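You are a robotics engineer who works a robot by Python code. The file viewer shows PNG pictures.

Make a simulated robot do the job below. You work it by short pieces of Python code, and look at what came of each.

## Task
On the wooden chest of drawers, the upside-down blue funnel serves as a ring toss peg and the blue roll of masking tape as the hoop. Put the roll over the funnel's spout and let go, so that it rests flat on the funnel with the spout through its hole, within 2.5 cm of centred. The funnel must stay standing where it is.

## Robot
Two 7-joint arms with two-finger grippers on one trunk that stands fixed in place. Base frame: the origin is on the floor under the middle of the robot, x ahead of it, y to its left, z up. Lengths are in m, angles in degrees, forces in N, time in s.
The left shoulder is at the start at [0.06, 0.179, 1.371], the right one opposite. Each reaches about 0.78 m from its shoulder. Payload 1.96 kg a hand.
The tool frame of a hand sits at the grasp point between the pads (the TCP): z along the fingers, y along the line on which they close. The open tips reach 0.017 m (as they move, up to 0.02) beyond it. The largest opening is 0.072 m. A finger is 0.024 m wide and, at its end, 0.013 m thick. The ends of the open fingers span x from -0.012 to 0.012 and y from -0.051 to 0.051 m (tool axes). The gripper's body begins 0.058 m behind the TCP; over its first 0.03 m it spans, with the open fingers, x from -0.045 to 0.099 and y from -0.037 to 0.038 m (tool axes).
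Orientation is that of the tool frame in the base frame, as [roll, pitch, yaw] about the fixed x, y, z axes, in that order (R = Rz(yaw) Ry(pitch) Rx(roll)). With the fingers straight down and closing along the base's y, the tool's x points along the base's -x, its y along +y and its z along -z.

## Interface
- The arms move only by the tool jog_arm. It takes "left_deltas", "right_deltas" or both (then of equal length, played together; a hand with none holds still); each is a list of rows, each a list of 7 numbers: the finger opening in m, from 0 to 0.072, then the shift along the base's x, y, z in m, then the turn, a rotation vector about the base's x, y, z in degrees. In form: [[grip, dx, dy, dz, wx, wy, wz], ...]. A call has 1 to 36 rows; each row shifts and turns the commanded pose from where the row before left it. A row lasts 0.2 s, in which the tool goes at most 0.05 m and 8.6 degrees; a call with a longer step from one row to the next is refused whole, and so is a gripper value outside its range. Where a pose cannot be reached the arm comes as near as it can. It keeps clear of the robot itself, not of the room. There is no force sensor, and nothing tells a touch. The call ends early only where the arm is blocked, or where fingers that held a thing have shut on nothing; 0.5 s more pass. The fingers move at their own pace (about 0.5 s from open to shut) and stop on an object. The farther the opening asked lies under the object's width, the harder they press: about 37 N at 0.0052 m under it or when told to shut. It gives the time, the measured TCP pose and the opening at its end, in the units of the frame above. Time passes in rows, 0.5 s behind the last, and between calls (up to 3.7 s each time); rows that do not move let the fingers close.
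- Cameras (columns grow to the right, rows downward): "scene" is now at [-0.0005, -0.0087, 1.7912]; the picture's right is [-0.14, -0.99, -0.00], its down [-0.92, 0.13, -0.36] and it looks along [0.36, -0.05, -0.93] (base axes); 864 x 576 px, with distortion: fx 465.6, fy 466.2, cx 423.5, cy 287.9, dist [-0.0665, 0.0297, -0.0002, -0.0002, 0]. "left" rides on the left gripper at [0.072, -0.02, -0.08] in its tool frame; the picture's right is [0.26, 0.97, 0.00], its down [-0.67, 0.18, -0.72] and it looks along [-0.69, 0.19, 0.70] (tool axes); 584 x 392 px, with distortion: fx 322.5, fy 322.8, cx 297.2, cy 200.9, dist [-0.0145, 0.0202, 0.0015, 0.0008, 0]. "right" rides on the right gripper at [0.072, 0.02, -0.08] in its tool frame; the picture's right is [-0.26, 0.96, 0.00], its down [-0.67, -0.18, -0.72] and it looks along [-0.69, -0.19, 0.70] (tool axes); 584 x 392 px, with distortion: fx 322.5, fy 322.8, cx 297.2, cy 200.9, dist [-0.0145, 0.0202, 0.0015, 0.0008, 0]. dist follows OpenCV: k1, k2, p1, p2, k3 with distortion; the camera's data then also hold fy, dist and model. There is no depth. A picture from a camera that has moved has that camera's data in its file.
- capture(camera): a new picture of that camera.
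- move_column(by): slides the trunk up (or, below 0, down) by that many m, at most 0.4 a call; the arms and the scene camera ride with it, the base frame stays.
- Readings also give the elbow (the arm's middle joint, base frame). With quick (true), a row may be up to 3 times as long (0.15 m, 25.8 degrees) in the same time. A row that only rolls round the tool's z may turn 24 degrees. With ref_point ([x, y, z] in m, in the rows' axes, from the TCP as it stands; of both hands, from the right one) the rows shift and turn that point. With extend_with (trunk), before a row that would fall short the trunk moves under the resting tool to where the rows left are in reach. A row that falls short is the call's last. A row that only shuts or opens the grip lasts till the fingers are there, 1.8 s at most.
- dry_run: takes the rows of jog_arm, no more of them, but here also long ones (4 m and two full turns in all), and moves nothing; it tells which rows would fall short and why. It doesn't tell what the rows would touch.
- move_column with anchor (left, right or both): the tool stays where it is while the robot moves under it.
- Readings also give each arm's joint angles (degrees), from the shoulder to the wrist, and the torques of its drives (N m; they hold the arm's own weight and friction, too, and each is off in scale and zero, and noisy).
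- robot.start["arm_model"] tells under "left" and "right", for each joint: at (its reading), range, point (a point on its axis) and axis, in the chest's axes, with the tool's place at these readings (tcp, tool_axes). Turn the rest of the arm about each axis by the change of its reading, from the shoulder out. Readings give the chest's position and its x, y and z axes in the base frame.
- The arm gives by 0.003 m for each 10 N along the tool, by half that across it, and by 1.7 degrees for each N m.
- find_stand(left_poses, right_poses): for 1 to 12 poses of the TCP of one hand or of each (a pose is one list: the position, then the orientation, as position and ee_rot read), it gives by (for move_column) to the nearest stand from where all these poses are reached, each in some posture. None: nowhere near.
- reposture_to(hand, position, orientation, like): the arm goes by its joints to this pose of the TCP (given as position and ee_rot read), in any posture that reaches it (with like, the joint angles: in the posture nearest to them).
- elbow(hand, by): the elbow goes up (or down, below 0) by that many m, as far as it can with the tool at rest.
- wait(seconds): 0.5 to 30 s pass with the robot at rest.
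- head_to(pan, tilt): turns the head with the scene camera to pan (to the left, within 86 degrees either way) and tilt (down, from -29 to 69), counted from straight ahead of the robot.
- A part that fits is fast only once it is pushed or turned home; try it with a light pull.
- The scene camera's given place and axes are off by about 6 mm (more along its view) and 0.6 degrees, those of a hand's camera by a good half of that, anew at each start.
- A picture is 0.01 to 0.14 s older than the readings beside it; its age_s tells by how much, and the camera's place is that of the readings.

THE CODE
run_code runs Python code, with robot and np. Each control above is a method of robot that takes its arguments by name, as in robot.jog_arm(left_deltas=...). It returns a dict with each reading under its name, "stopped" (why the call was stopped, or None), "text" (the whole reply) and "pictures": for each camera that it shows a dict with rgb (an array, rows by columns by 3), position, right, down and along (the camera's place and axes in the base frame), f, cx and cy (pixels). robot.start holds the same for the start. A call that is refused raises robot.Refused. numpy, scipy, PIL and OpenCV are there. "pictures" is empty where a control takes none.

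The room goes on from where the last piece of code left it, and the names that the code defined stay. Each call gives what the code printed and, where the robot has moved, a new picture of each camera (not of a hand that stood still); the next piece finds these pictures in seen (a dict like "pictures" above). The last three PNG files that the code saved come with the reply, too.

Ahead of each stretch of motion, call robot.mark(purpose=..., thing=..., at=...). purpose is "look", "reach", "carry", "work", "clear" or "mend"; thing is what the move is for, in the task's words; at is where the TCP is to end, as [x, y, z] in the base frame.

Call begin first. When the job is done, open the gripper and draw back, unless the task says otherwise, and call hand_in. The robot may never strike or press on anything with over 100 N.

Request:
begin()

```text
The code runs in /workdir/runs/start0.
time: 0.0
left_position: [0.3905, 0.0974, 1.2974]
left_ee_rot: [180.0, 0.2, 179.9]
left_opening: 0.0721
left_joint angles: [-13.7, 5.6, 0.1, 119.1, 0.0, 55.0, 13.8]
left_joint torques: [-0.51, -9.31, -0.69, -6.7, 0.06, 0.03, -0.14]
left_elbow: [0.1203, 0.1656, 1.6367]
right_position: [0.345, -0.2855, 1.2877]
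right_ee_rot: [179.9, -0.1, 180.0]
right_opening: 0.0718
right_joint angles: [-12.3, -0.3, -32.7, 127.9, -0.1, 52.4, -20.3]
right_joint torques: [0.03, -6.73, 0.05, -5.12, 0.01, -0.03, -0.04]
right_elbow: [0.0912, -0.1916, 1.6405]
trunk travel left (down, up): [-0.916, 0.074]
chest position: [0.0014, -0.0004, 1.3712]
chest axes: [[1.0, -0.0002, -0.0011], [0.0002, 1.0, 0.0004], [0.0011, -0.0004, 1.0]]
head pan, tilt: [-7.8, 68.8]
at 0 s; pictures: scene, right, left
```

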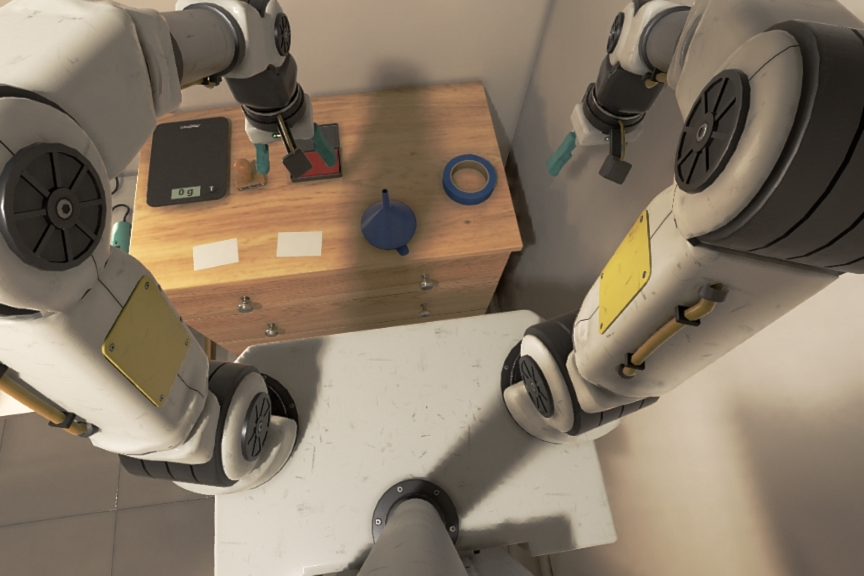

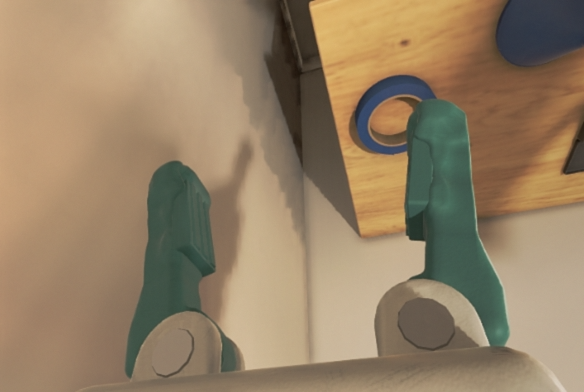

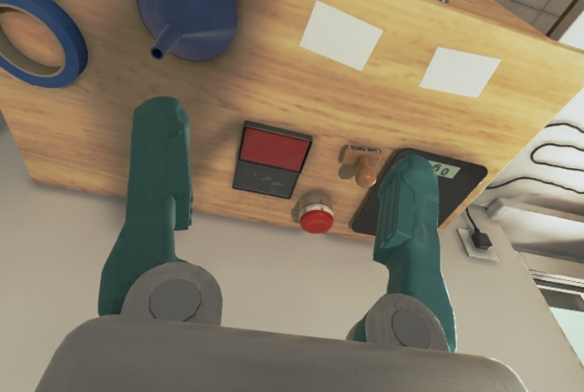

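```python
import cv2, os
from PIL import Image
S=robot.start
print(S.keys())
for k,p in S['pictures'].items():
    print(k,{a:(b if a!='rgb' else b.shape) for a,b in p.items()})
print(S['arm_model'])
def crop(p,box,s,name):
    im=Image.fromarray(p['rgb']).crop(box); im=im.resize((im.width*s,im.height*s),Image.BICUBIC); im.save(name)
P0=S['pictures']
crop(P0['scene'],(340,130,540,280),6,'a.png')
crop(P0['right'],(300,0,584,190),4,'b.png')
crop(P0['left'],(0,0,260,130),4,'c.png')
```

```text
dict_keys(['stopped', 'text', 'time', 'left_position', 'left_ee_rot', 'left_opening', 'left_joint angles', 'left_joint torques', 'left_elbow', 'right_position', 'right_ee_rot', 'right_opening', 'right_joint angles', 'right_joint torques', 'right_elbow', 'trunk travel left (down, up)', 'chest position', 'chest axes', 'head pan, tilt', 'pictures', 'arm_model'])
scene {'position': array([-5.0000e-04, -8.7000e-03,  1.7912e+00]), 'right': array([-1.364e-01, -9.907e-01, -3.000e-04]), 'down': array([-0.9237,  0.1273, -0.3613]), 'along': array([ 0.3579, -0.049 , -0.9325]), 'f': 465.6, 'cx': 423.5, 'cy': 287.9, 'fy': 466.2, 'dist': array([-0.0665,  0.0297, -0.0002, -0.0002,  0.    ]), 'model': 'radial', 'age_s': 0.053, 'rgb': (576, 864, 3)}
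right {'position': array([ 0.2735, -0.2644,  1.3694]), 'right': array([0.262 , 0.9651, 0.    ]), 'down': array([ 0.6755, -0.1834,  0.7142]), 'along': array([ 0.6893, -0.1871, -0.6999]), 'f': 322.5, 'cx': 297.2, 'cy': 200.9, 'fy': 322.8, 'dist': array([-0.0145,  0.0202,  0.0015,  0.0008,  0.    ]), 'model': 'radial', 'age_s': 0.039, 'rgb': (392, 584, 3)}
left {'position': array([0.3169, 0.0771, 1.3768]), 'right': array([-0.262 ,  0.9651, -0.0024]), 'down': array([0.6718, 0.1841, 0.7175]), 'along': array([ 0.6928,  0.1863, -0.6966]), 'f': 322.5, 'cx': 297.2, 'cy': 200.9, 'fy': 322.8, 'dist': array([-0.0145,  0.0202,  0.0015,  0.0008,  0.    ]), 'model': 'radial', 'age_s': 0.048, 'rgb': (392, 584, 3)}
{'left': {'at': [-13.68, 5.57, 0.09, 119.11, -0.01, 55.01, 13.76], 'range': [[-129.0, 129.0], [-18.0, 155.0], [-147.0, 147.0], [2.0, 147.0], [-164.0, 164.0], [-115.0, 55.0], [-172.0, 172.0]], 'point': [[0.0586, 0.1791, -0.0996], [0.0585, 0.1791, 0.0004], [0.066, 0.1773, 0.081], [0.117, 0.1649, 0.2658], [0.2162, 0.1406, 0.2373], [0.3863, 0.0988, 0.1164], [0.3868, 0.0987, 0.0464]], 'axis': [[-0.0011, 0.0004, 1.0], [0.2364, 0.9716, -0.0002], [-0.0932, 0.0225, -0.9954], [0.238, 0.9713, -0.0003], [-0.7993, 0.1961, 0.568], [0.2382, 0.9712, -0.0001], [-0.0064, 0.0017, 1.0]], 'slides': [False, False, False, False, False, False, False], 'tcp': [0.3876, 0.0985, -0.0716], 'tool_axes': [[-1.0, 0.0003, -0.0064], [0.0003, 1.0, -0.0017], [0.0064, -0.0017, -1.0]]}, 'right': {'at': [-12.27, -0.31, -32.73, 127.88, -0.15, 52.42, -20.34], 'range': [[-129.0, 129.0], [-18.0, 155.0], [-147.0, 147.0], [2.0, 147.0], [-164.0, 164.0], [-115.0, 55.0], [-172.0, 172.0]], 'point': [[0.0586, -0.178, -0.0995], [0.0585, -0.178, 0.0005], [0.0579, -0.178, 0.0815], [0.0891, -0.1902, 0.2707], [0.1833, -0.2253, 0.237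], [0.3416, -0.2839, 0.1072], [0.3416, -0.2838, 0.0372]], 'axis': [[0.0011, -0.0004, -1.0], [-0.2126, 0.9771, -0.0007], [-0.0063, -0.0007, 1.0], [0.3495, 0.9369, 0.0029], [0.7433, -0.2754, -0.6096], [0.348, 0.9375, 0.0008], [0.0006, 0.0007, -1.0]], 'slides': [False, False, False, False, False, False, False], 'tcp': [0.3417, -0.2838, -0.0808], 'tool_axes': [[-1.0, 0.0004, -0.0006], [0.0004, 1.0, 0.0007], [0.0006, 0.0007, -1.0]]}}
at 0 s; pictures: a.png, b.png, c.png
```

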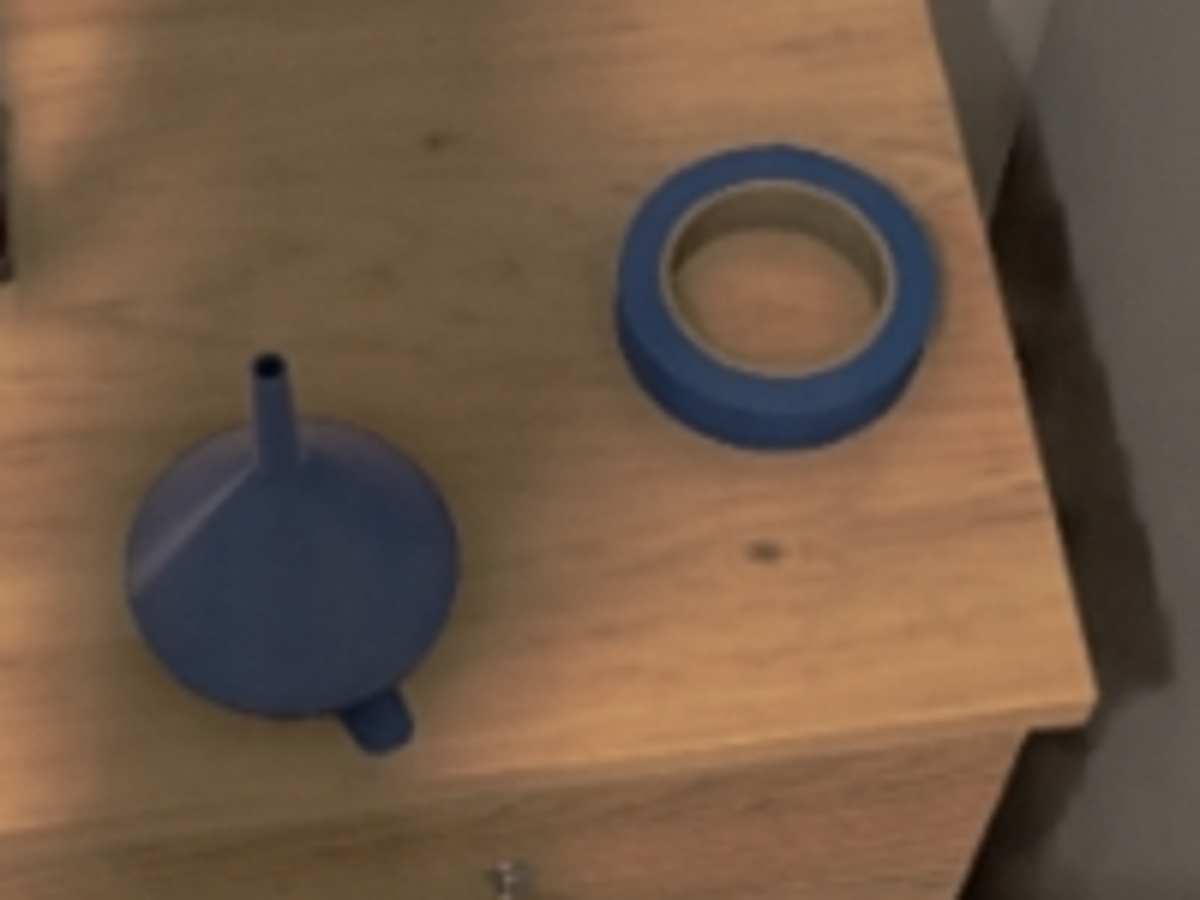

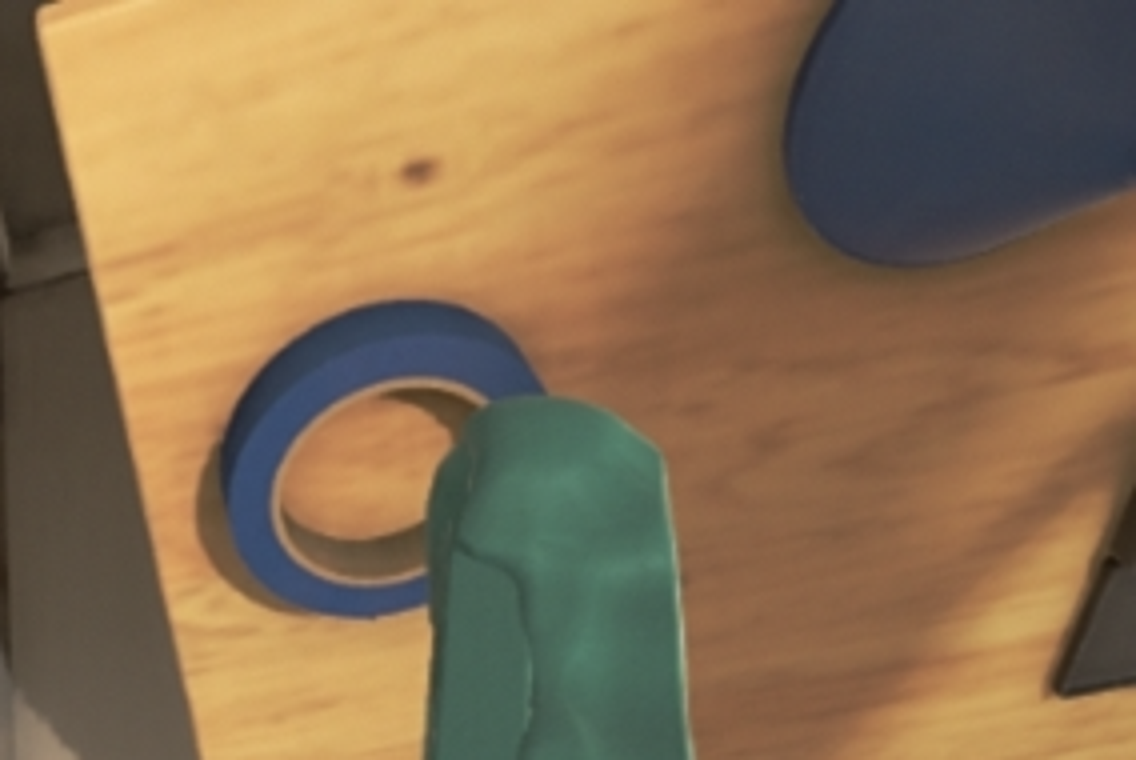

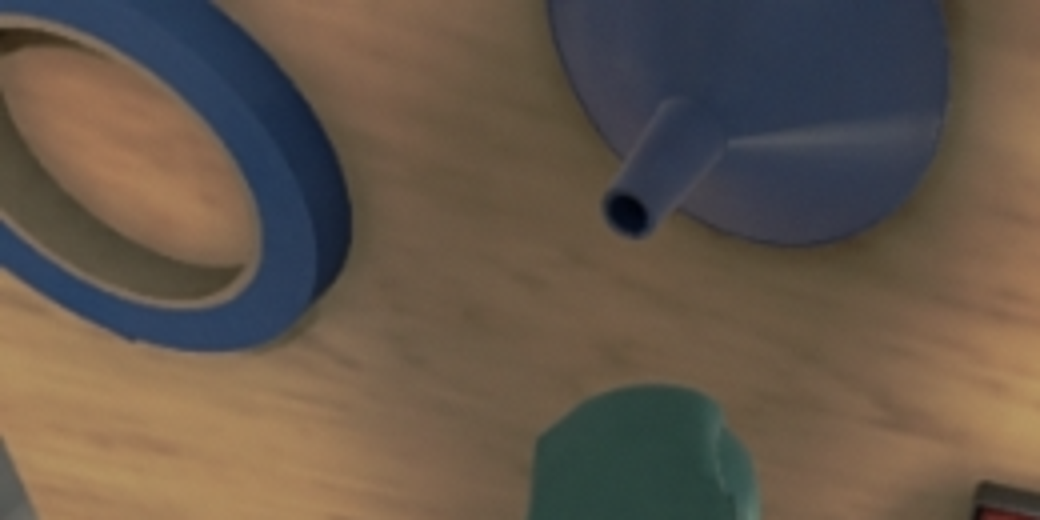

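```python
from scipy.optimize import least_squares
from scipy.spatial.transform import Rotation as Rot
def KD(p): return np.array([[p['f'],0,p['cx']],[0,p['fy'],p['cy']],[0,0,1]]), np.array(p['dist'],float)
def RM(p): return np.array([p['right'],p['down'],p['along']],float)
def ray(p,uv):
    K,D=KD(p); n=cv2.undistortPoints(np.array([[uv]],float),K,D)[0,0]
    d=RM(p).T@np.array([n[0],n[1],1]); return np.array(p['position']),d/np.linalg.norm(d)
def proj(p,X):
    K,D=KD(p); X=np.atleast_2d(X); c=(X-np.array(p['position']))@RM(p).T
    return cv2.projectPoints(c.reshape(-1,1,3),np.zeros(3),np.zeros(3),K,D)[0][:,0]
def tri(obs):
    A=np.zeros((3,3));b=np.zeros(3)
    for p,uv in obs:
        o,d=ray(p,uv);M=np.eye(3)-np.outer(d,d);A+=M;b+=M@o
    X=np.linalg.solve(A,b)
    return X.round(4),[ (proj(p,X)[0]-uv).round(1) for p,uv in obs]
def onz(p,uv,z):
    o,d=ray(p,uv);return o+d*(z-o[2])/d[2]
sc,ri,le=P0['scene'],P0['right'],P0['left']
a=lambda x,y:(340+(x+.5)/6-.5,130+(y+.5)/6-.5)
b=lambda x,y:(300+(x+.5)/4-.5,(y+.5)/4-.5)
c=lambda x,y:((x+.5)/4-.5,(y+.5)/4-.5)
print('tip',tri([(sc,a(268,366)),(le,c(627,213))]))
print('knot',tri([(sc,a(765,551)),(ri,b(418,171))]))
print('corner',tri([(sc,a(1095,697)),(ri,b(42,16))]))
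for s_,l_ in [((322,232),(300,45)),((277,232.5),(361,70)),((321,255.5),(316,1)),((277,256),(383,30)),((237,238),(420,86)),((193,247),(480,100)),((238.5,262),(438,47)),((194,270),(501,59))]:
    print('card',tri([(sc,s_),(le,l_)]))
```

```text
tip (array([ 0.4399, -0.0026,  1.1218]), [array([ 0.1, -0.3]), array([ 0.4, -0.7])])
knot (array([ 0.4663, -0.1675,  0.9214]), [array([0.7, 1.8]), array([1.2, 2.8])])
corner (array([ 0.391 , -0.274 ,  0.9239]), [array([2.6, 2.5]), array([4.7, 4.4])])
card (array([0.4475, 0.1215, 0.9967]), [array([ 3.1, -1.3]), array([ 5.7, -0.4])])
card (array([0.4726, 0.2136, 0.9638]), [array([5. , 0.7]), array([6.5, 3.7])])
card (array([0.4052, 0.1283, 0.9805]), [array([ 3.5, -1.1]), array([6.5, 0.3])])
card (array([0.4194, 0.2163, 0.9666]), [array([3.9, 0.6]), array([5.3, 3.2])])
card (array([0.4825, 0.307 , 0.9411]), [array([2.9, 1.9]), array([2.5, 4. ])])
card (array([0.4793, 0.4041, 0.9356]), [array([1.4, 1.4]), array([0.7, 2.5])])
card (array([0.4278, 0.3024, 0.9412]), [array([3.5, 1.6]), array([3.5, 4.3])])
card (array([0.4213, 0.3932, 0.9402]), [array([3.4, 2.5]), array([2.5, 5.3])])
at 0 s; pictures: none, as the robot has not moved
```

```python
from scipy.spatial import ConvexHull
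def blue(p):
    f=p['rgb'].astype(np.float32); return (f[...,2]-f[...,0])
def contours(p,box,thr=-15,up=4,minlen=60):
    x0,y0,x1,y1=box
    B=cv2.GaussianBlur(blue(p),(0,0),0.6)[y0:y1,x0:x1]
    B=cv2.resize(B,None,fx=up,fy=up,interpolation=cv2.INTER_CUBIC)
    cs,_=cv2.findContours((B>thr).astype(np.uint8),cv2.RETR_LIST,cv2.CHAIN_APPROX_NONE)
    out=[]
    for q in cs:
        q=q[:,0].astype(float)
        if len(q)<minlen: continue
        k=(q[:,0]>up)&(q[:,1]>up)&(q[:,0]<B.shape[1]-up-1)&(q[:,1]<B.shape[0]-up-1)
        out.append((q[k]+.5)/up-.5+[x0,y0])
    return out
def show(p,box,s,sets,name):
    im=np.array(Image.fromarray(p['rgb']).crop(box).resize(((box[2]-box[0])*s,(box[3]-box[1])*s),Image.BICUBIC))
    cols=[(255,0,0),(0,255,0),(255,255,0),(0,255,255),(255,0,255),(255,255,255)]
    for i,q in enumerate(sets):
        for u,v in q:
            if abs(u)<5000 and abs(v)<5000: cv2.circle(im,(int(round((u-box[0]+.5)*s-.5)),int(round((v-box[1]+.5)*s-.5))),1,cols[i%6],-1)
    Image.fromarray(im).save(name)
bx={'scene':(340,130,540,280),'right':(300,0,584,190),'left':(0,0,260,130)}
C0={k:contours(P0[k],bx[k],thr=-20) for k in bx}
for k,n in zip(bx,'abc'): show(P0[k],bx[k],5 if k=='scene' else 4,[q[::4] for q in C0[k]],n+'.png'); print(k,[(len(q),q.mean(0).round()) for q in C0[k] if len(q)])
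```

```text
scene [(723, array([389., 223.])), (397, array([469., 176.])), (617, array([468., 179.])), (620, array([511., 207.]))]
right [(57, array([302., 169.])), (206, array([573., 159.])), (627, array([394., 119.])), (1258, array([413., 127.])), (135, array([305.,  55.])), (546, array([524.,  47.]))]
left [(137, array([250., 125.])), (59, array([  4., 121.])), (374, array([160., 107.])), (730, array([189.,  40.])), (1239, array([48., 53.]))]
at 0 s; pictures: a.png, b.png, c.png
```

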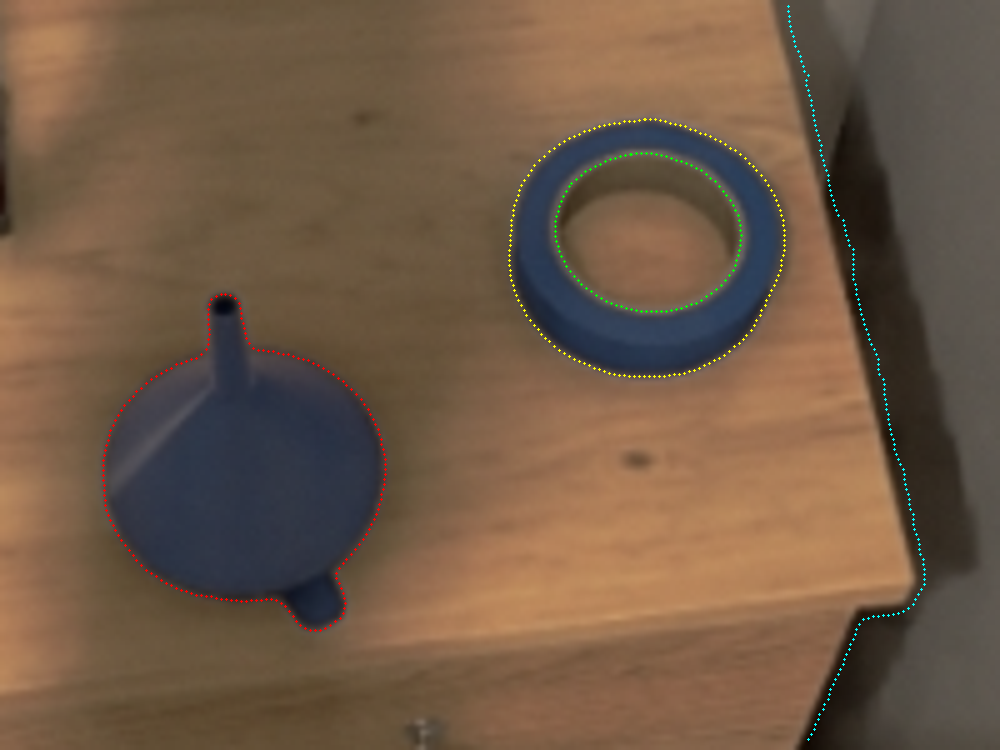

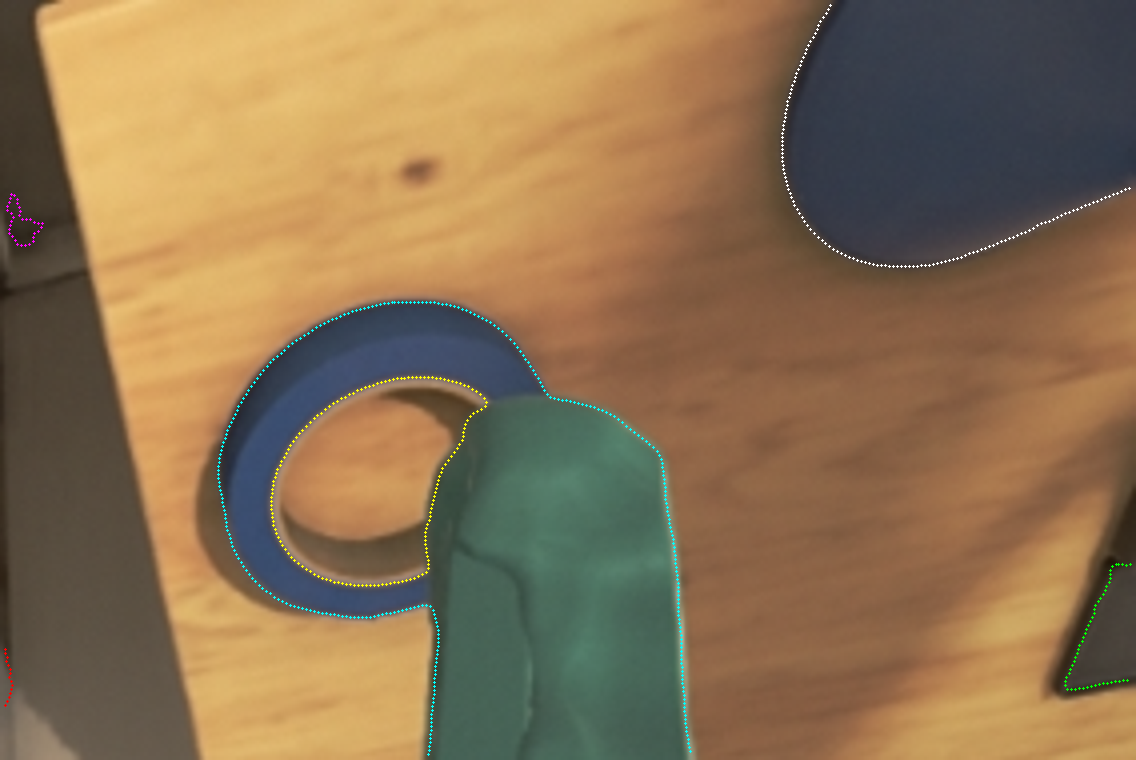

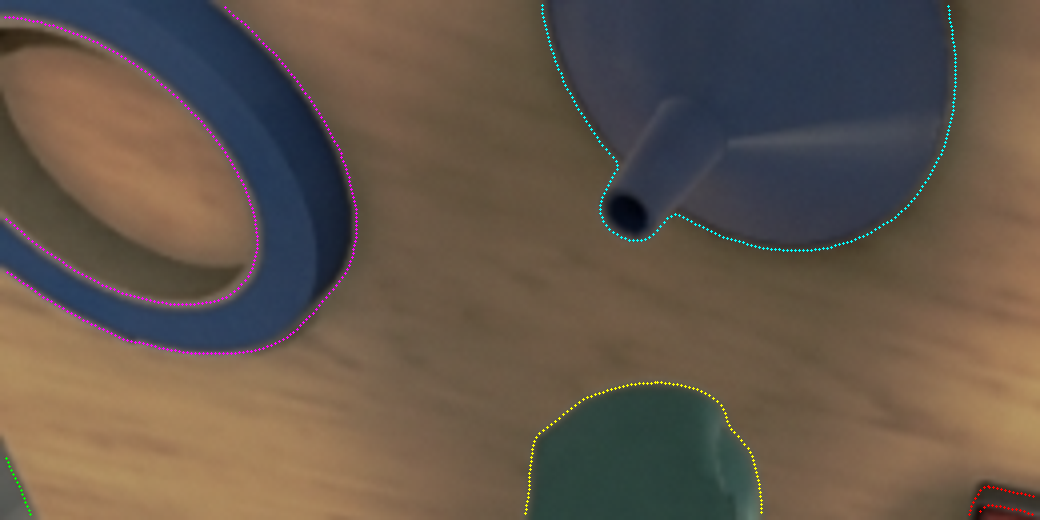

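```python
th=np.linspace(0,2*np.pi,120,endpoint=False)
def circ(x,y,z,r): return np.c_[x+r*np.cos(th),y+r*np.sin(th),np.full_like(th,z)]
def sdh(pts,q):
    E=ConvexHull(pts).equations; return (q@E[:,:2].T+E[:,2]).max(1)
def adj(p,e):
    q=dict(p); R=RM(p); q['position']=np.array(p['position'])+R.T@e[:3]
    R2=Rot.from_rotvec(e[3:]).as_matrix()@R; q['right'],q['down'],q['along']=R2; return q
Cs=contours(sc,bx['scene'],-12);Cr=contours(ri,bx['right'],-20);Cl=contours(le,bx['left'],-10)
def near(cs,uv): return min([q for q in cs if len(q)],key=lambda q:np.linalg.norm(q.mean(0)-uv))
sf=near(Cs,(389,223)); sf=sf[~((sf[:,0]>395)&(sf[:,1]>243))]
sr=np.vstack([q for q in Cs if len(q) and np.linalg.norm(q.mean(0)-(468,178))<8])
rr=np.vstack([Cr[2],Cr[3]]); rr=rr[((rr[:,0]<403)&(rr[:,1]<156))|(rr[:,1]<97)]
rf=Cr[5]; lr=near(Cl,(48,53)); lf=near(Cl,(189,40))
names='zt rx ry Ro Ri H fx fy Rb hn rn ht rt'.split()
g0=np.array([0.925,0.55,-0.18,0.055,0.039,0.024,0.46,0.0,0.057,0.07,0.008,0.12,0.006])
def rollres(p,g,q):
    zt,rx,ry,Ro,Ri,H=g[:6]
    d1=sdh(proj(p,np.vstack([circ(rx,ry,zt,Ro),circ(rx,ry,zt+H,Ro)])),q); d2=sdh(proj(p,circ(rx,ry,zt+H,Ri)),q)
    return np.maximum(d1,-d2)
def funres(p,g,q):
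    zt=g[0];fx,fy,Rb,hn,rn,ht,rt=g[6:13]
    d1=sdh(proj(p,np.vstack([circ(fx,fy,zt,Rb),circ(fx,fy,zt+hn,rn)])),q)
    d2=sdh(proj(p,np.vstack([circ(fx,fy,zt+ht,rt),circ(fx,fy,zt+hn,rn)])),q)
    return np.minimum(d1,d2)
print(onz(sc,(469,176),0.95),onz(sc,(388.5,224),0.925))
g0[1:3]=onz(sc,(469,176),0.95)[:2]; g0[6:8]=onz(sc,(388.5,224),0.925)[:2]
sig=np.r_[[.005,.005,.008],[np.radians(.5)]*3,[.003]*3,[np.radians(.3)]*3,[.003]*3,[np.radians(.3)]*3]
def res(v):
    g=v[:13];e=v[13:31];k=v[31:]
    s_,r_,l_=adj(sc,e[:6]),adj(ri,e[6:12]),adj(le,e[12:])
    o=[rollres(s_,g,sr[::12]),rollres(r_,g,rr[::12]),rollres(l_,g,lr[::12]),funres(s_,g,sf[::12]),funres(r_,g,rf[::12]),funres(l_,g,lf[::12])]
    tip=[g[6],g[7],g[0]+g[11]]
    o+=[3*(proj(s_,tip)[0]-a(268,366)),3*(proj(l_,tip)[0]-c(627,213))]
    o+=[3*(proj(s_,[k[0],k[1],g[0]])[0]-a(765,551)),3*(proj(r_,[k[0],k[1],g[0]])[0]-b(418,171))]
    cards=[((322,232),(300,45)),((277,232.5),(361,70)),((277,256),(383,30)),((237,238),(420,86)),((193,247),(480,100)),((238.5,262),(438,47)),((194,270),(501,59))]
    for su,lu in cards: o.append(1.0*(proj(s_,onz(l_,lu,g[0]))[0]-su))
    o.append(e/sig)
    return np.concatenate(o)
v0=np.r_[g0,np.zeros(18),0.466,-0.167]
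F=least_squares(res,v0,x_scale=0.01,loss='soft_l1',f_scale=2)
sd=np.sqrt(np.diag(np.linalg.inv(F.jac.T@F.jac)))
for n,x,s in zip(names,F.x,sd): print(n,round(x,4),round(s,4))
print((F.x[13:31]/sig).round(1),np.sqrt(np.mean(F.fun**2)))
g=F.x[:13];e0=F.x[13:31]
def model(p,g):
    zt,rx,ry,Ro,Ri,H,fx,fy,Rb,hn,rn,ht,rt=g
    return [proj(p,q) for q in [circ(rx,ry,zt,Ro),circ(rx,ry,zt+H,Ro),circ(rx,ry,zt+H,Ri),circ(fx,fy,zt,Rb),circ(fx,fy,zt+hn,rn)[::5],circ(fx,fy,zt+ht,rt)[::5]]]
for i,(k,n) in enumerate(zip(bx,'abc')): show(P0[k],bx[k],5 if k=='scene' else 4,model(adj(P0[k],e0[6*i:6*i+6]),g),n+'.png')
```

```text
[ 0.56382737 -0.18474624  0.95      ] [ 4.85112945e-01 -7.45939622e-04  9.25000000e-01]
zt 0.9617 0.0058
rx 0.5413 0.0042
ry -0.1949 0.003
Ro 0.0553 0.0007
Ri 0.0399 0.0005
H 0.0225 0.0006
fx 0.4634 0.0034
fy -0.0171 0.0025
Rb 0.0571 0.0007
hn 0.0645 0.0033
rn -0.0096 0.0021
ht 0.1197 0.0018
rt -0.0054 0.0004
[ 1.8  0.6 -0.5 -0.4 -1.   0.3  0.9 -0.4  1.1  0.3  1.  -1.5  0.1  0.6
 -0.8  0.6 -0.   1.2] 0.44432240657590844
at 0 s; pictures: a.png, b.png, c.png
```

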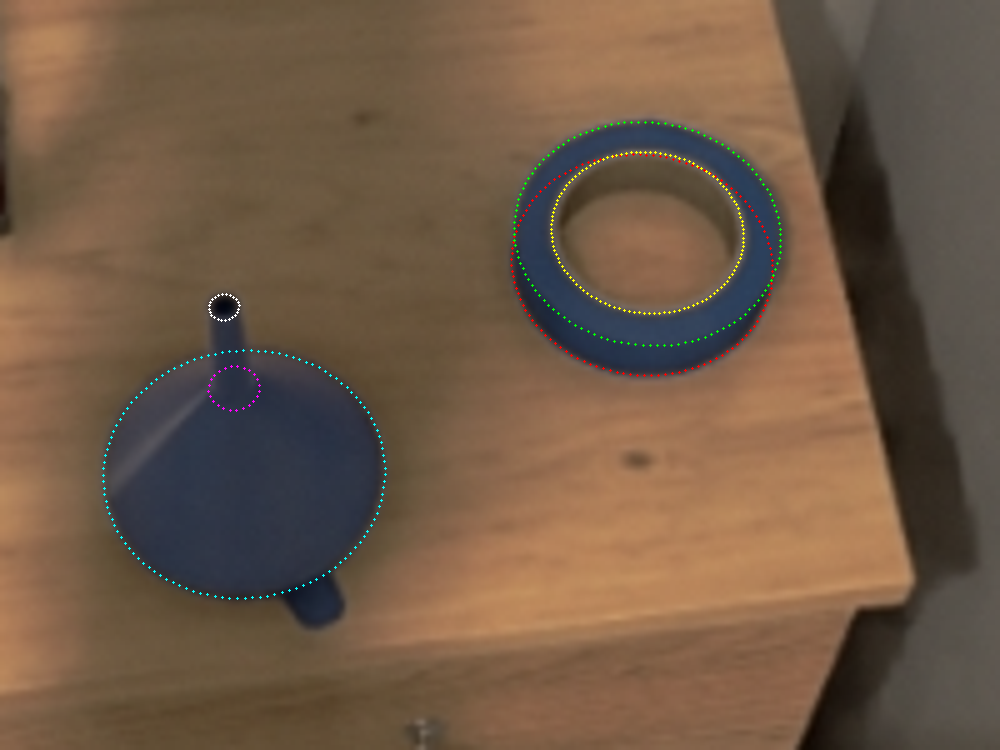

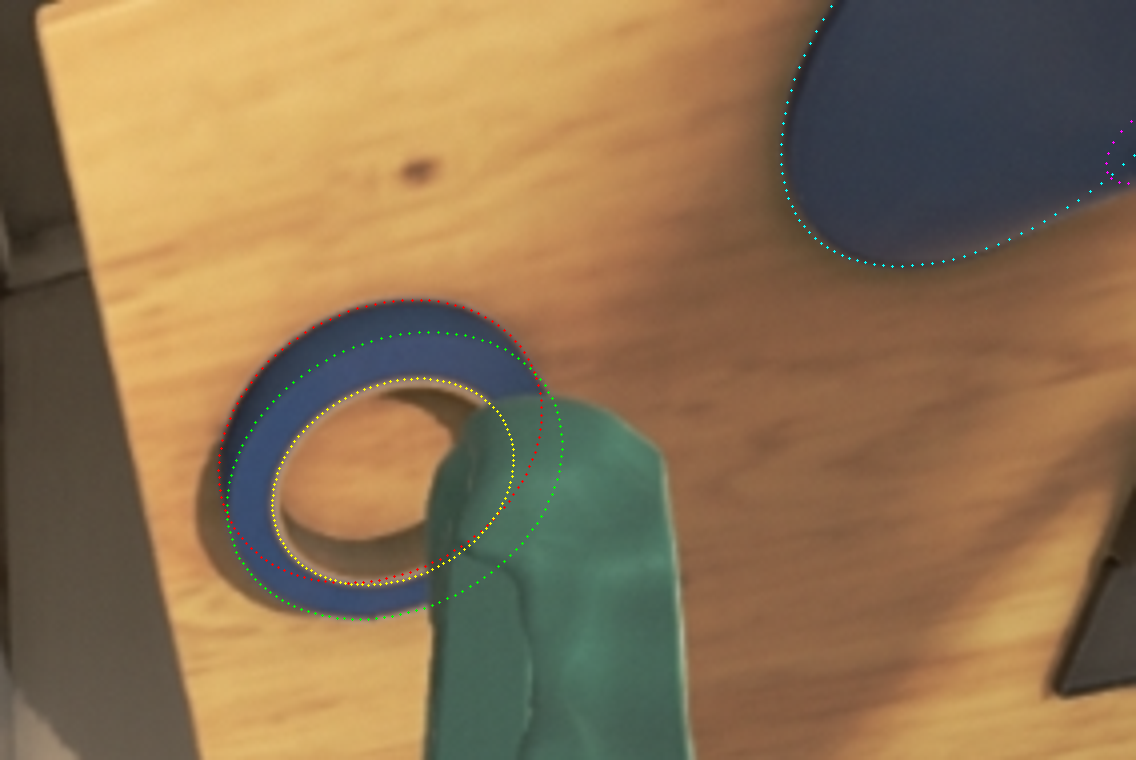

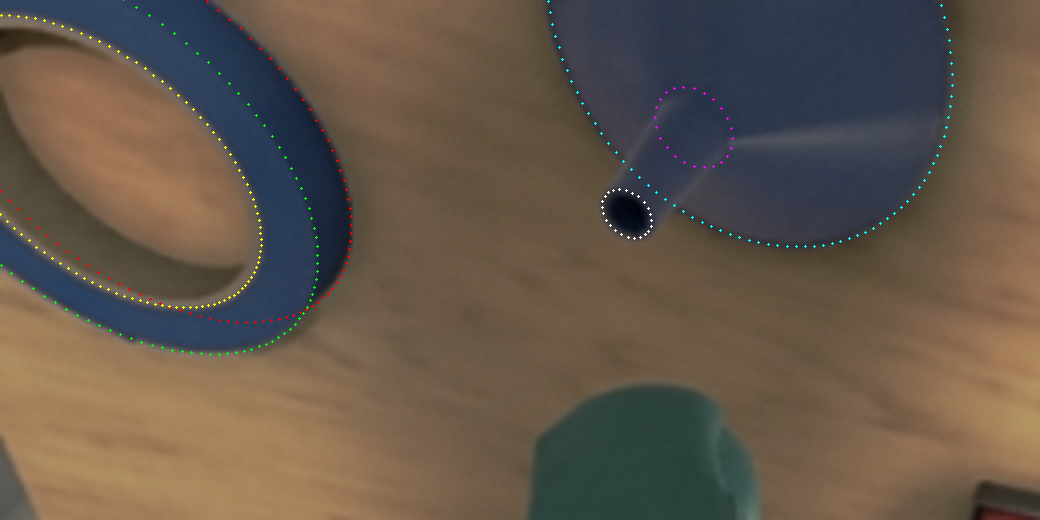

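```python
def path_rows(pts,grip,n,g_from=None,rot=None):
    pts=np.array(pts,float)
    L=np.r_[0,np.cumsum(np.linalg.norm(np.diff(pts,axis=0),axis=1))]
    t=np.linspace(0,1,n+1); s=0.5-0.5*np.cos(np.pi*t)
    Q=np.c_[[np.interp(s*L[-1],L,pts[:,i]) for i in range(3)]].T
    rows=[]
    for i in range(n):
        w=np.zeros(3) if rot is None else np.array(rot)*(s[i+1]-s[i])
        rows.append([float(grip)]+[float(x) for x in Q[i+1]-Q[i]]+[float(x) for x in w])
    return rows
def bez(C,m=60):
    from math import comb
    C=np.array(C,float);k=len(C)-1;t=np.linspace(0,1,m)[:,None]
    return sum(comb(k,i)*t**i*(1-t)**(k-i)*C[i] for i in range(k+1))
p0=np.array(S['right_position'])
pre=np.array([0.538,-0.242,1.06])
W=[p0,pre,[0.541,-0.2415,0.99],[0.53,-0.22,1.12],[0.463,-0.064,1.135],[0.463,-0.064,1.03],[0.45,-0.10,1.16]]
rows=[[0.044]+list(np.array(W[i+1])-np.array(W[i]))+[0,0,0] for i in range(len(W)-1)]
print(robot.dry_run(right_deltas=rows)['text'])
# wall on the right
print(onz(sc,(500,310),0),onz(sc,(512,290),0))
print(tri([(sc,(513,147)),(ri,(303,178))]))
```

```text
every row is in reach
[ 0.54939775 -0.39734283  0.        ] [ 0.62788475 -0.46351117  0.        ]
(array([ 0.8335, -0.3937,  0.6964]), [array([ 2.9, -5.5]), array([ 2.2, -5.9])])
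at 0 s; pictures: scene
```

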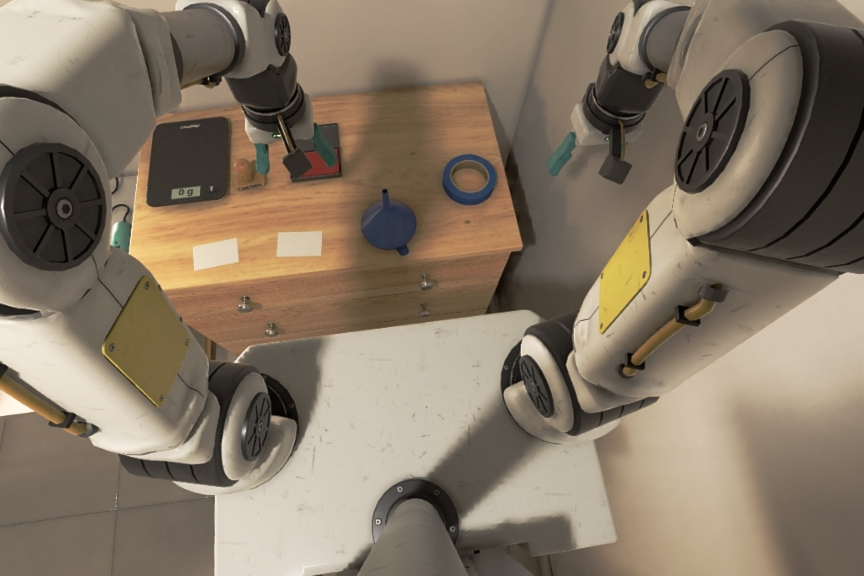

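```python
pre=np.array([0.539,-0.242,1.055])
rows=path_rows(bez([p0,[0.44,-0.265,1.19],[0.535,-0.243,1.13],pre]),0.044,13)
d=robot.dry_run(right_deltas=rows);print(d['text'])
if 'every row' in d['text']:
    robot.mark(purpose='reach',thing='blue roll of masking tape',at=[0.541,-0.2415,0.99])
    r1=robot.jog_arm(right_deltas=rows);print(r1['text'])
```

```text
every row is in reach
time: 3.6
left_position: [0.389, 0.0986, 1.2982]
left_ee_rot: [180.0, 0.2, 179.9]
left_opening: 0.0721
left_joint angles: [-13.8, 5.2, 0.2, 119.4, -0.1, 55.1, 13.9]
left_joint torques: [-0.47, -9.12, -0.69, -6.68, 0.06, 0.03, -0.15]
left_elbow: [0.1156, 0.1646, 1.6354]
right_position: [0.5368, -0.2404, 1.0561]
right_ee_rot: [179.9, -0.1, 180.0]
right_opening: 0.044
right_joint angles: [-4.1, 63.6, -16.8, 78.7, 23.4, 41.1, -21.5]
right_joint torques: [-0.2, -17.8, -2.4, -3.94, -0.03, -0.01, -0.08]
right_elbow: [0.3175, -0.1727, 1.4581]
right joints allow a turn about the tool's z of: [210.0, -190.0]
trunk travel left (down, up): [-0.916, 0.074]
chest position: [0.0021, -0.0001, 1.3697]
chest axes: [[1.0, 0.0, -0.0021], [0.0, 1.0, 0.0003], [0.0021, -0.0003, 1.0]]
head pan, tilt: [-7.8, 68.8]
at 4 s; pictures: scene, right
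```

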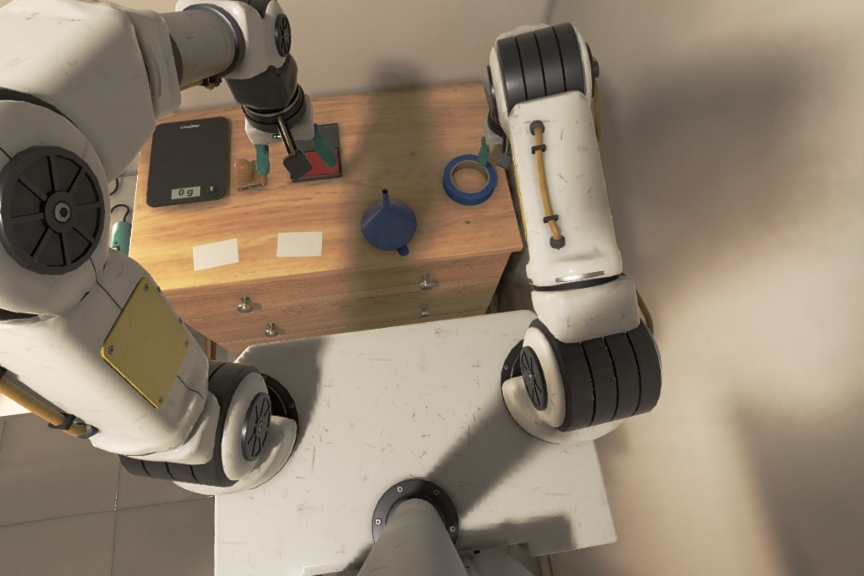

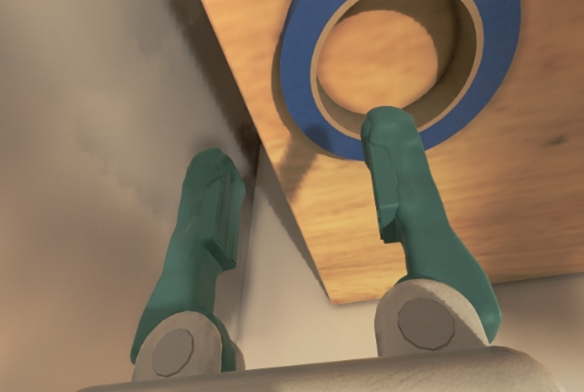

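```python
P1=dict(seen); ri1=P1['right']
print({a_:(b_ if a_!='rgb' else 0) for a_,b_ in ri1.items()})
C1=contours(ri1,(270,0,540,170),-20)
q=np.vstack([x for x in C1 if len(x)])
rr1=q[~((q[:,0]>355)&(q[:,0]<434)&(q[:,1]>100))]
show(ri1,(260,0,584,200),4,[rr1[::6]]+model(adj(ri1,e0[6:12]),g)[:3],'a.png')
crop(ri1,(290,250,390,330),8,'b.png')
crop(ri,(330,190,430,270),8,'c.png')
```

```text
{'position': array([ 0.4664, -0.222 ,  1.1372]), 'right': array([0.2626, 0.9649, 0.0011]), 'down': array([ 0.6764, -0.1849,  0.7129]), 'along': array([ 0.6881, -0.1864, -0.7012]), 'f': 322.5, 'cx': 297.2, 'cy': 200.9, 'fy': 322.8, 'dist': array([-0.0145,  0.0202,  0.0015,  0.0008,  0.    ]), 'model': 'radial', 'age_s': 0.025, 'rgb': 0}
at 4 s; pictures: a.png, b.png, c.png
```

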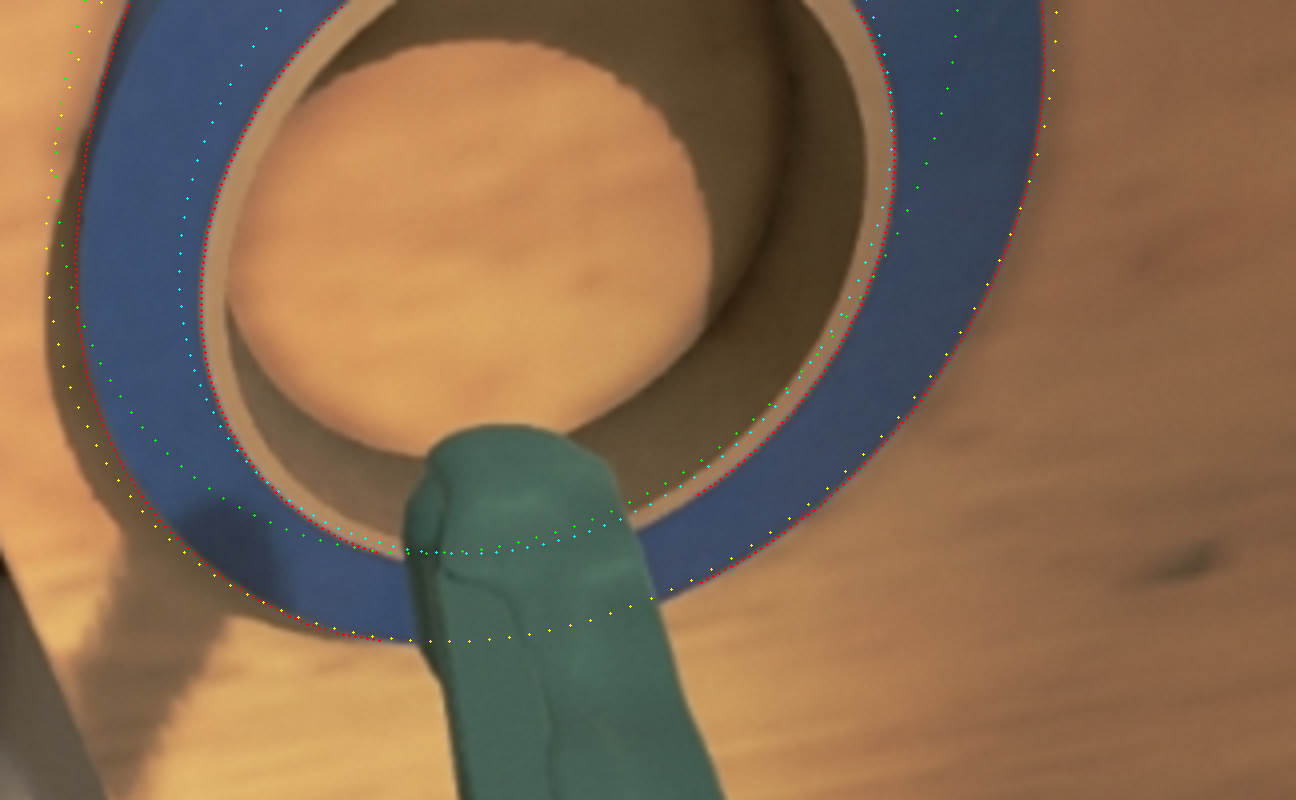

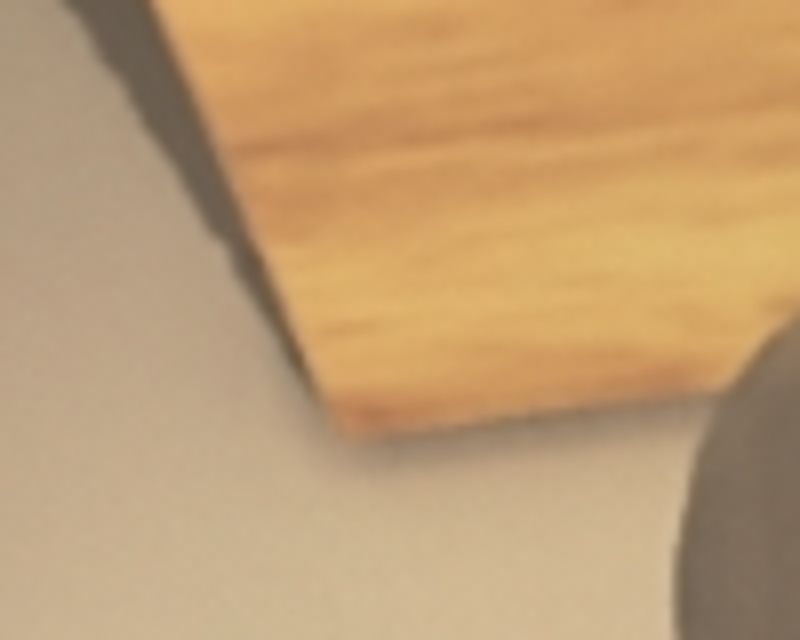

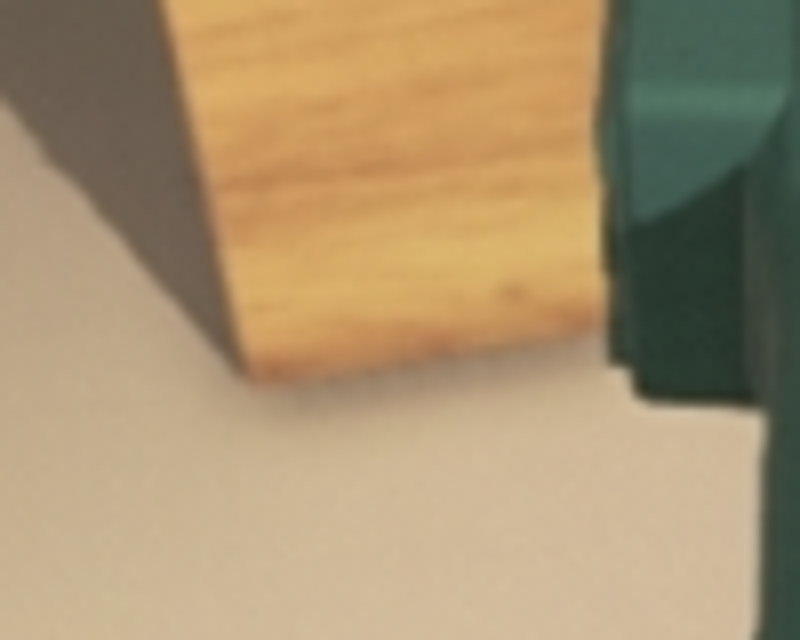

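```python
z8=lambda x0,y0,x,y,s=8:(x0+(x+.5)/s-.5,y0+(y+.5)/s-.5)
def shift(p,d): q=dict(p);q['position']=np.array(p['position'])+d;return q
def res2(v):
    g=v[:13];e=v[13:31];k=v[33:39];dn=v[39:42]
    s_,r_=adj(sc,e[:6]),adj(ri,e[6:12]); r1_=shift(adj(ri1,e[6:12]),dn)
    o=[res(v[:33]),rollres(r1_,g,rr1[::16])]
    X=[k[0],k[1],g[0]]; o+=[2*(proj(r_,X)[0]-z8(330,190,250,384)),2*(proj(r1_,X)[0]-z8(290,250,340,438))]
    X=[k[2],k[3],g[0]]; o+=[2*(proj(s_,X)[0]-a(435,141)),1*(proj(r1_,X)[0]-z8(260,0,1187,563,4))]
    X=[k[4],k[5],g[0]]; o+=[1*(proj(s_,X)[0]-a(1097,697)),1*(proj(r_,X)[0]-b(40,18))]
    o.append(dn/0.0012)
    return np.concatenate(o)
v0=np.r_[F.x,0.78,-0.29,0.62,-0.08,0.38,-0.28,0,0,0]; v0[10]=0.008;v0[12]=0.0055
F2=least_squares(res2,v0,x_scale=0.01,loss='soft_l1',f_scale=2)
sd=np.sqrt(np.diag(np.linalg.inv(F2.jac.T@F2.jac)))
for n,x,s in zip(names,F2.x,sd): print(n,round(x,4),round(s,4))
print((F2.x[13:31]/sig).round(1),F2.x[31:].round(4),np.sqrt(np.mean(F2.fun**2)),F2.fun[-15:].round(1))
g=F2.x[:13];e0=F2.x[13:31]
def toolpts(r,pts):
    R=Rot.from_euler('xyz',r['right_ee_rot'],degrees=True).as_matrix(); return np.array(r['right_position'])+np.array(pts)@R.T
def padlines(w):
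    out=[]
    for s in(-1,1):
        out+= [[0.012,s*w/2,z] for z in np.arange(-0.02,0.0201,0.002)]+[[x,s*w/2,0.019] for x in np.arange(-0.012,0.0121,0.002)]+[[-0.012,s*w/2,z] for z in np.arange(-0.02,0.0201,0.002)]
    return out
show(ri1,(170,90,450,290),4,[proj(ri1,toolpts(r1,padlines(0.044))),proj(adj(ri1,e0[6:12]),toolpts(r1,padlines(0.044)))],'a.png')
show(ri,(130,80,490,290),4,[proj(ri,toolpts(S,padlines(0.072))),proj(adj(ri,e0[6:12]),toolpts(S,padlines(0.072)))],'b.png')
r1_=shift(adj(ri1,e0[6:12]),F2.x[39:42])
show(ri1,(260,0,584,200),4,model(r1_,g)[:3]+[proj(r1_,circ(g[1],g[2],g[0]+g[5],0.038)),proj(r1_,circ(g[1],g[2],g[0],0.038))],'c.png')
```

```text
zt 0.9553 0.0033
rx 0.5477 0.0028
ry -0.1963 0.0025
Ro 0.056 0.0003
Ri 0.0409 0.0002
H 0.0236 0.0005
fx 0.4686 0.0026
fy -0.0156 0.0025
Rb 0.0581 0.0004
hn 0.0651 0.0032
rn 0.0098 0.0021
ht 0.1212 0.0013
rt 0.0055 0.0004
[ 1.4  0.9 -1.4 -0.6 -1.1  0.3 -0.4 -0.5  1.5  1.4  0.2 -1.7  1.1  1.3
 -0.2  0.9  0.2  1.4] [ 4.528e-01 -1.781e-01  8.270e-01 -2.802e-01  6.380e-01 -8.890e-02
  3.819e-01 -2.793e-01 -4.000e-04 -1.000e-04  8.000e-04] 0.4531790419896472 [ 0.3  0.2 -0.2 -0.1  1.8  0.5  0.9  0.8 -0.3  0.4 -0.1  0.2 -0.4 -0.1
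  0.7]
at 4 s; pictures: a.png, b.png, c.png
```

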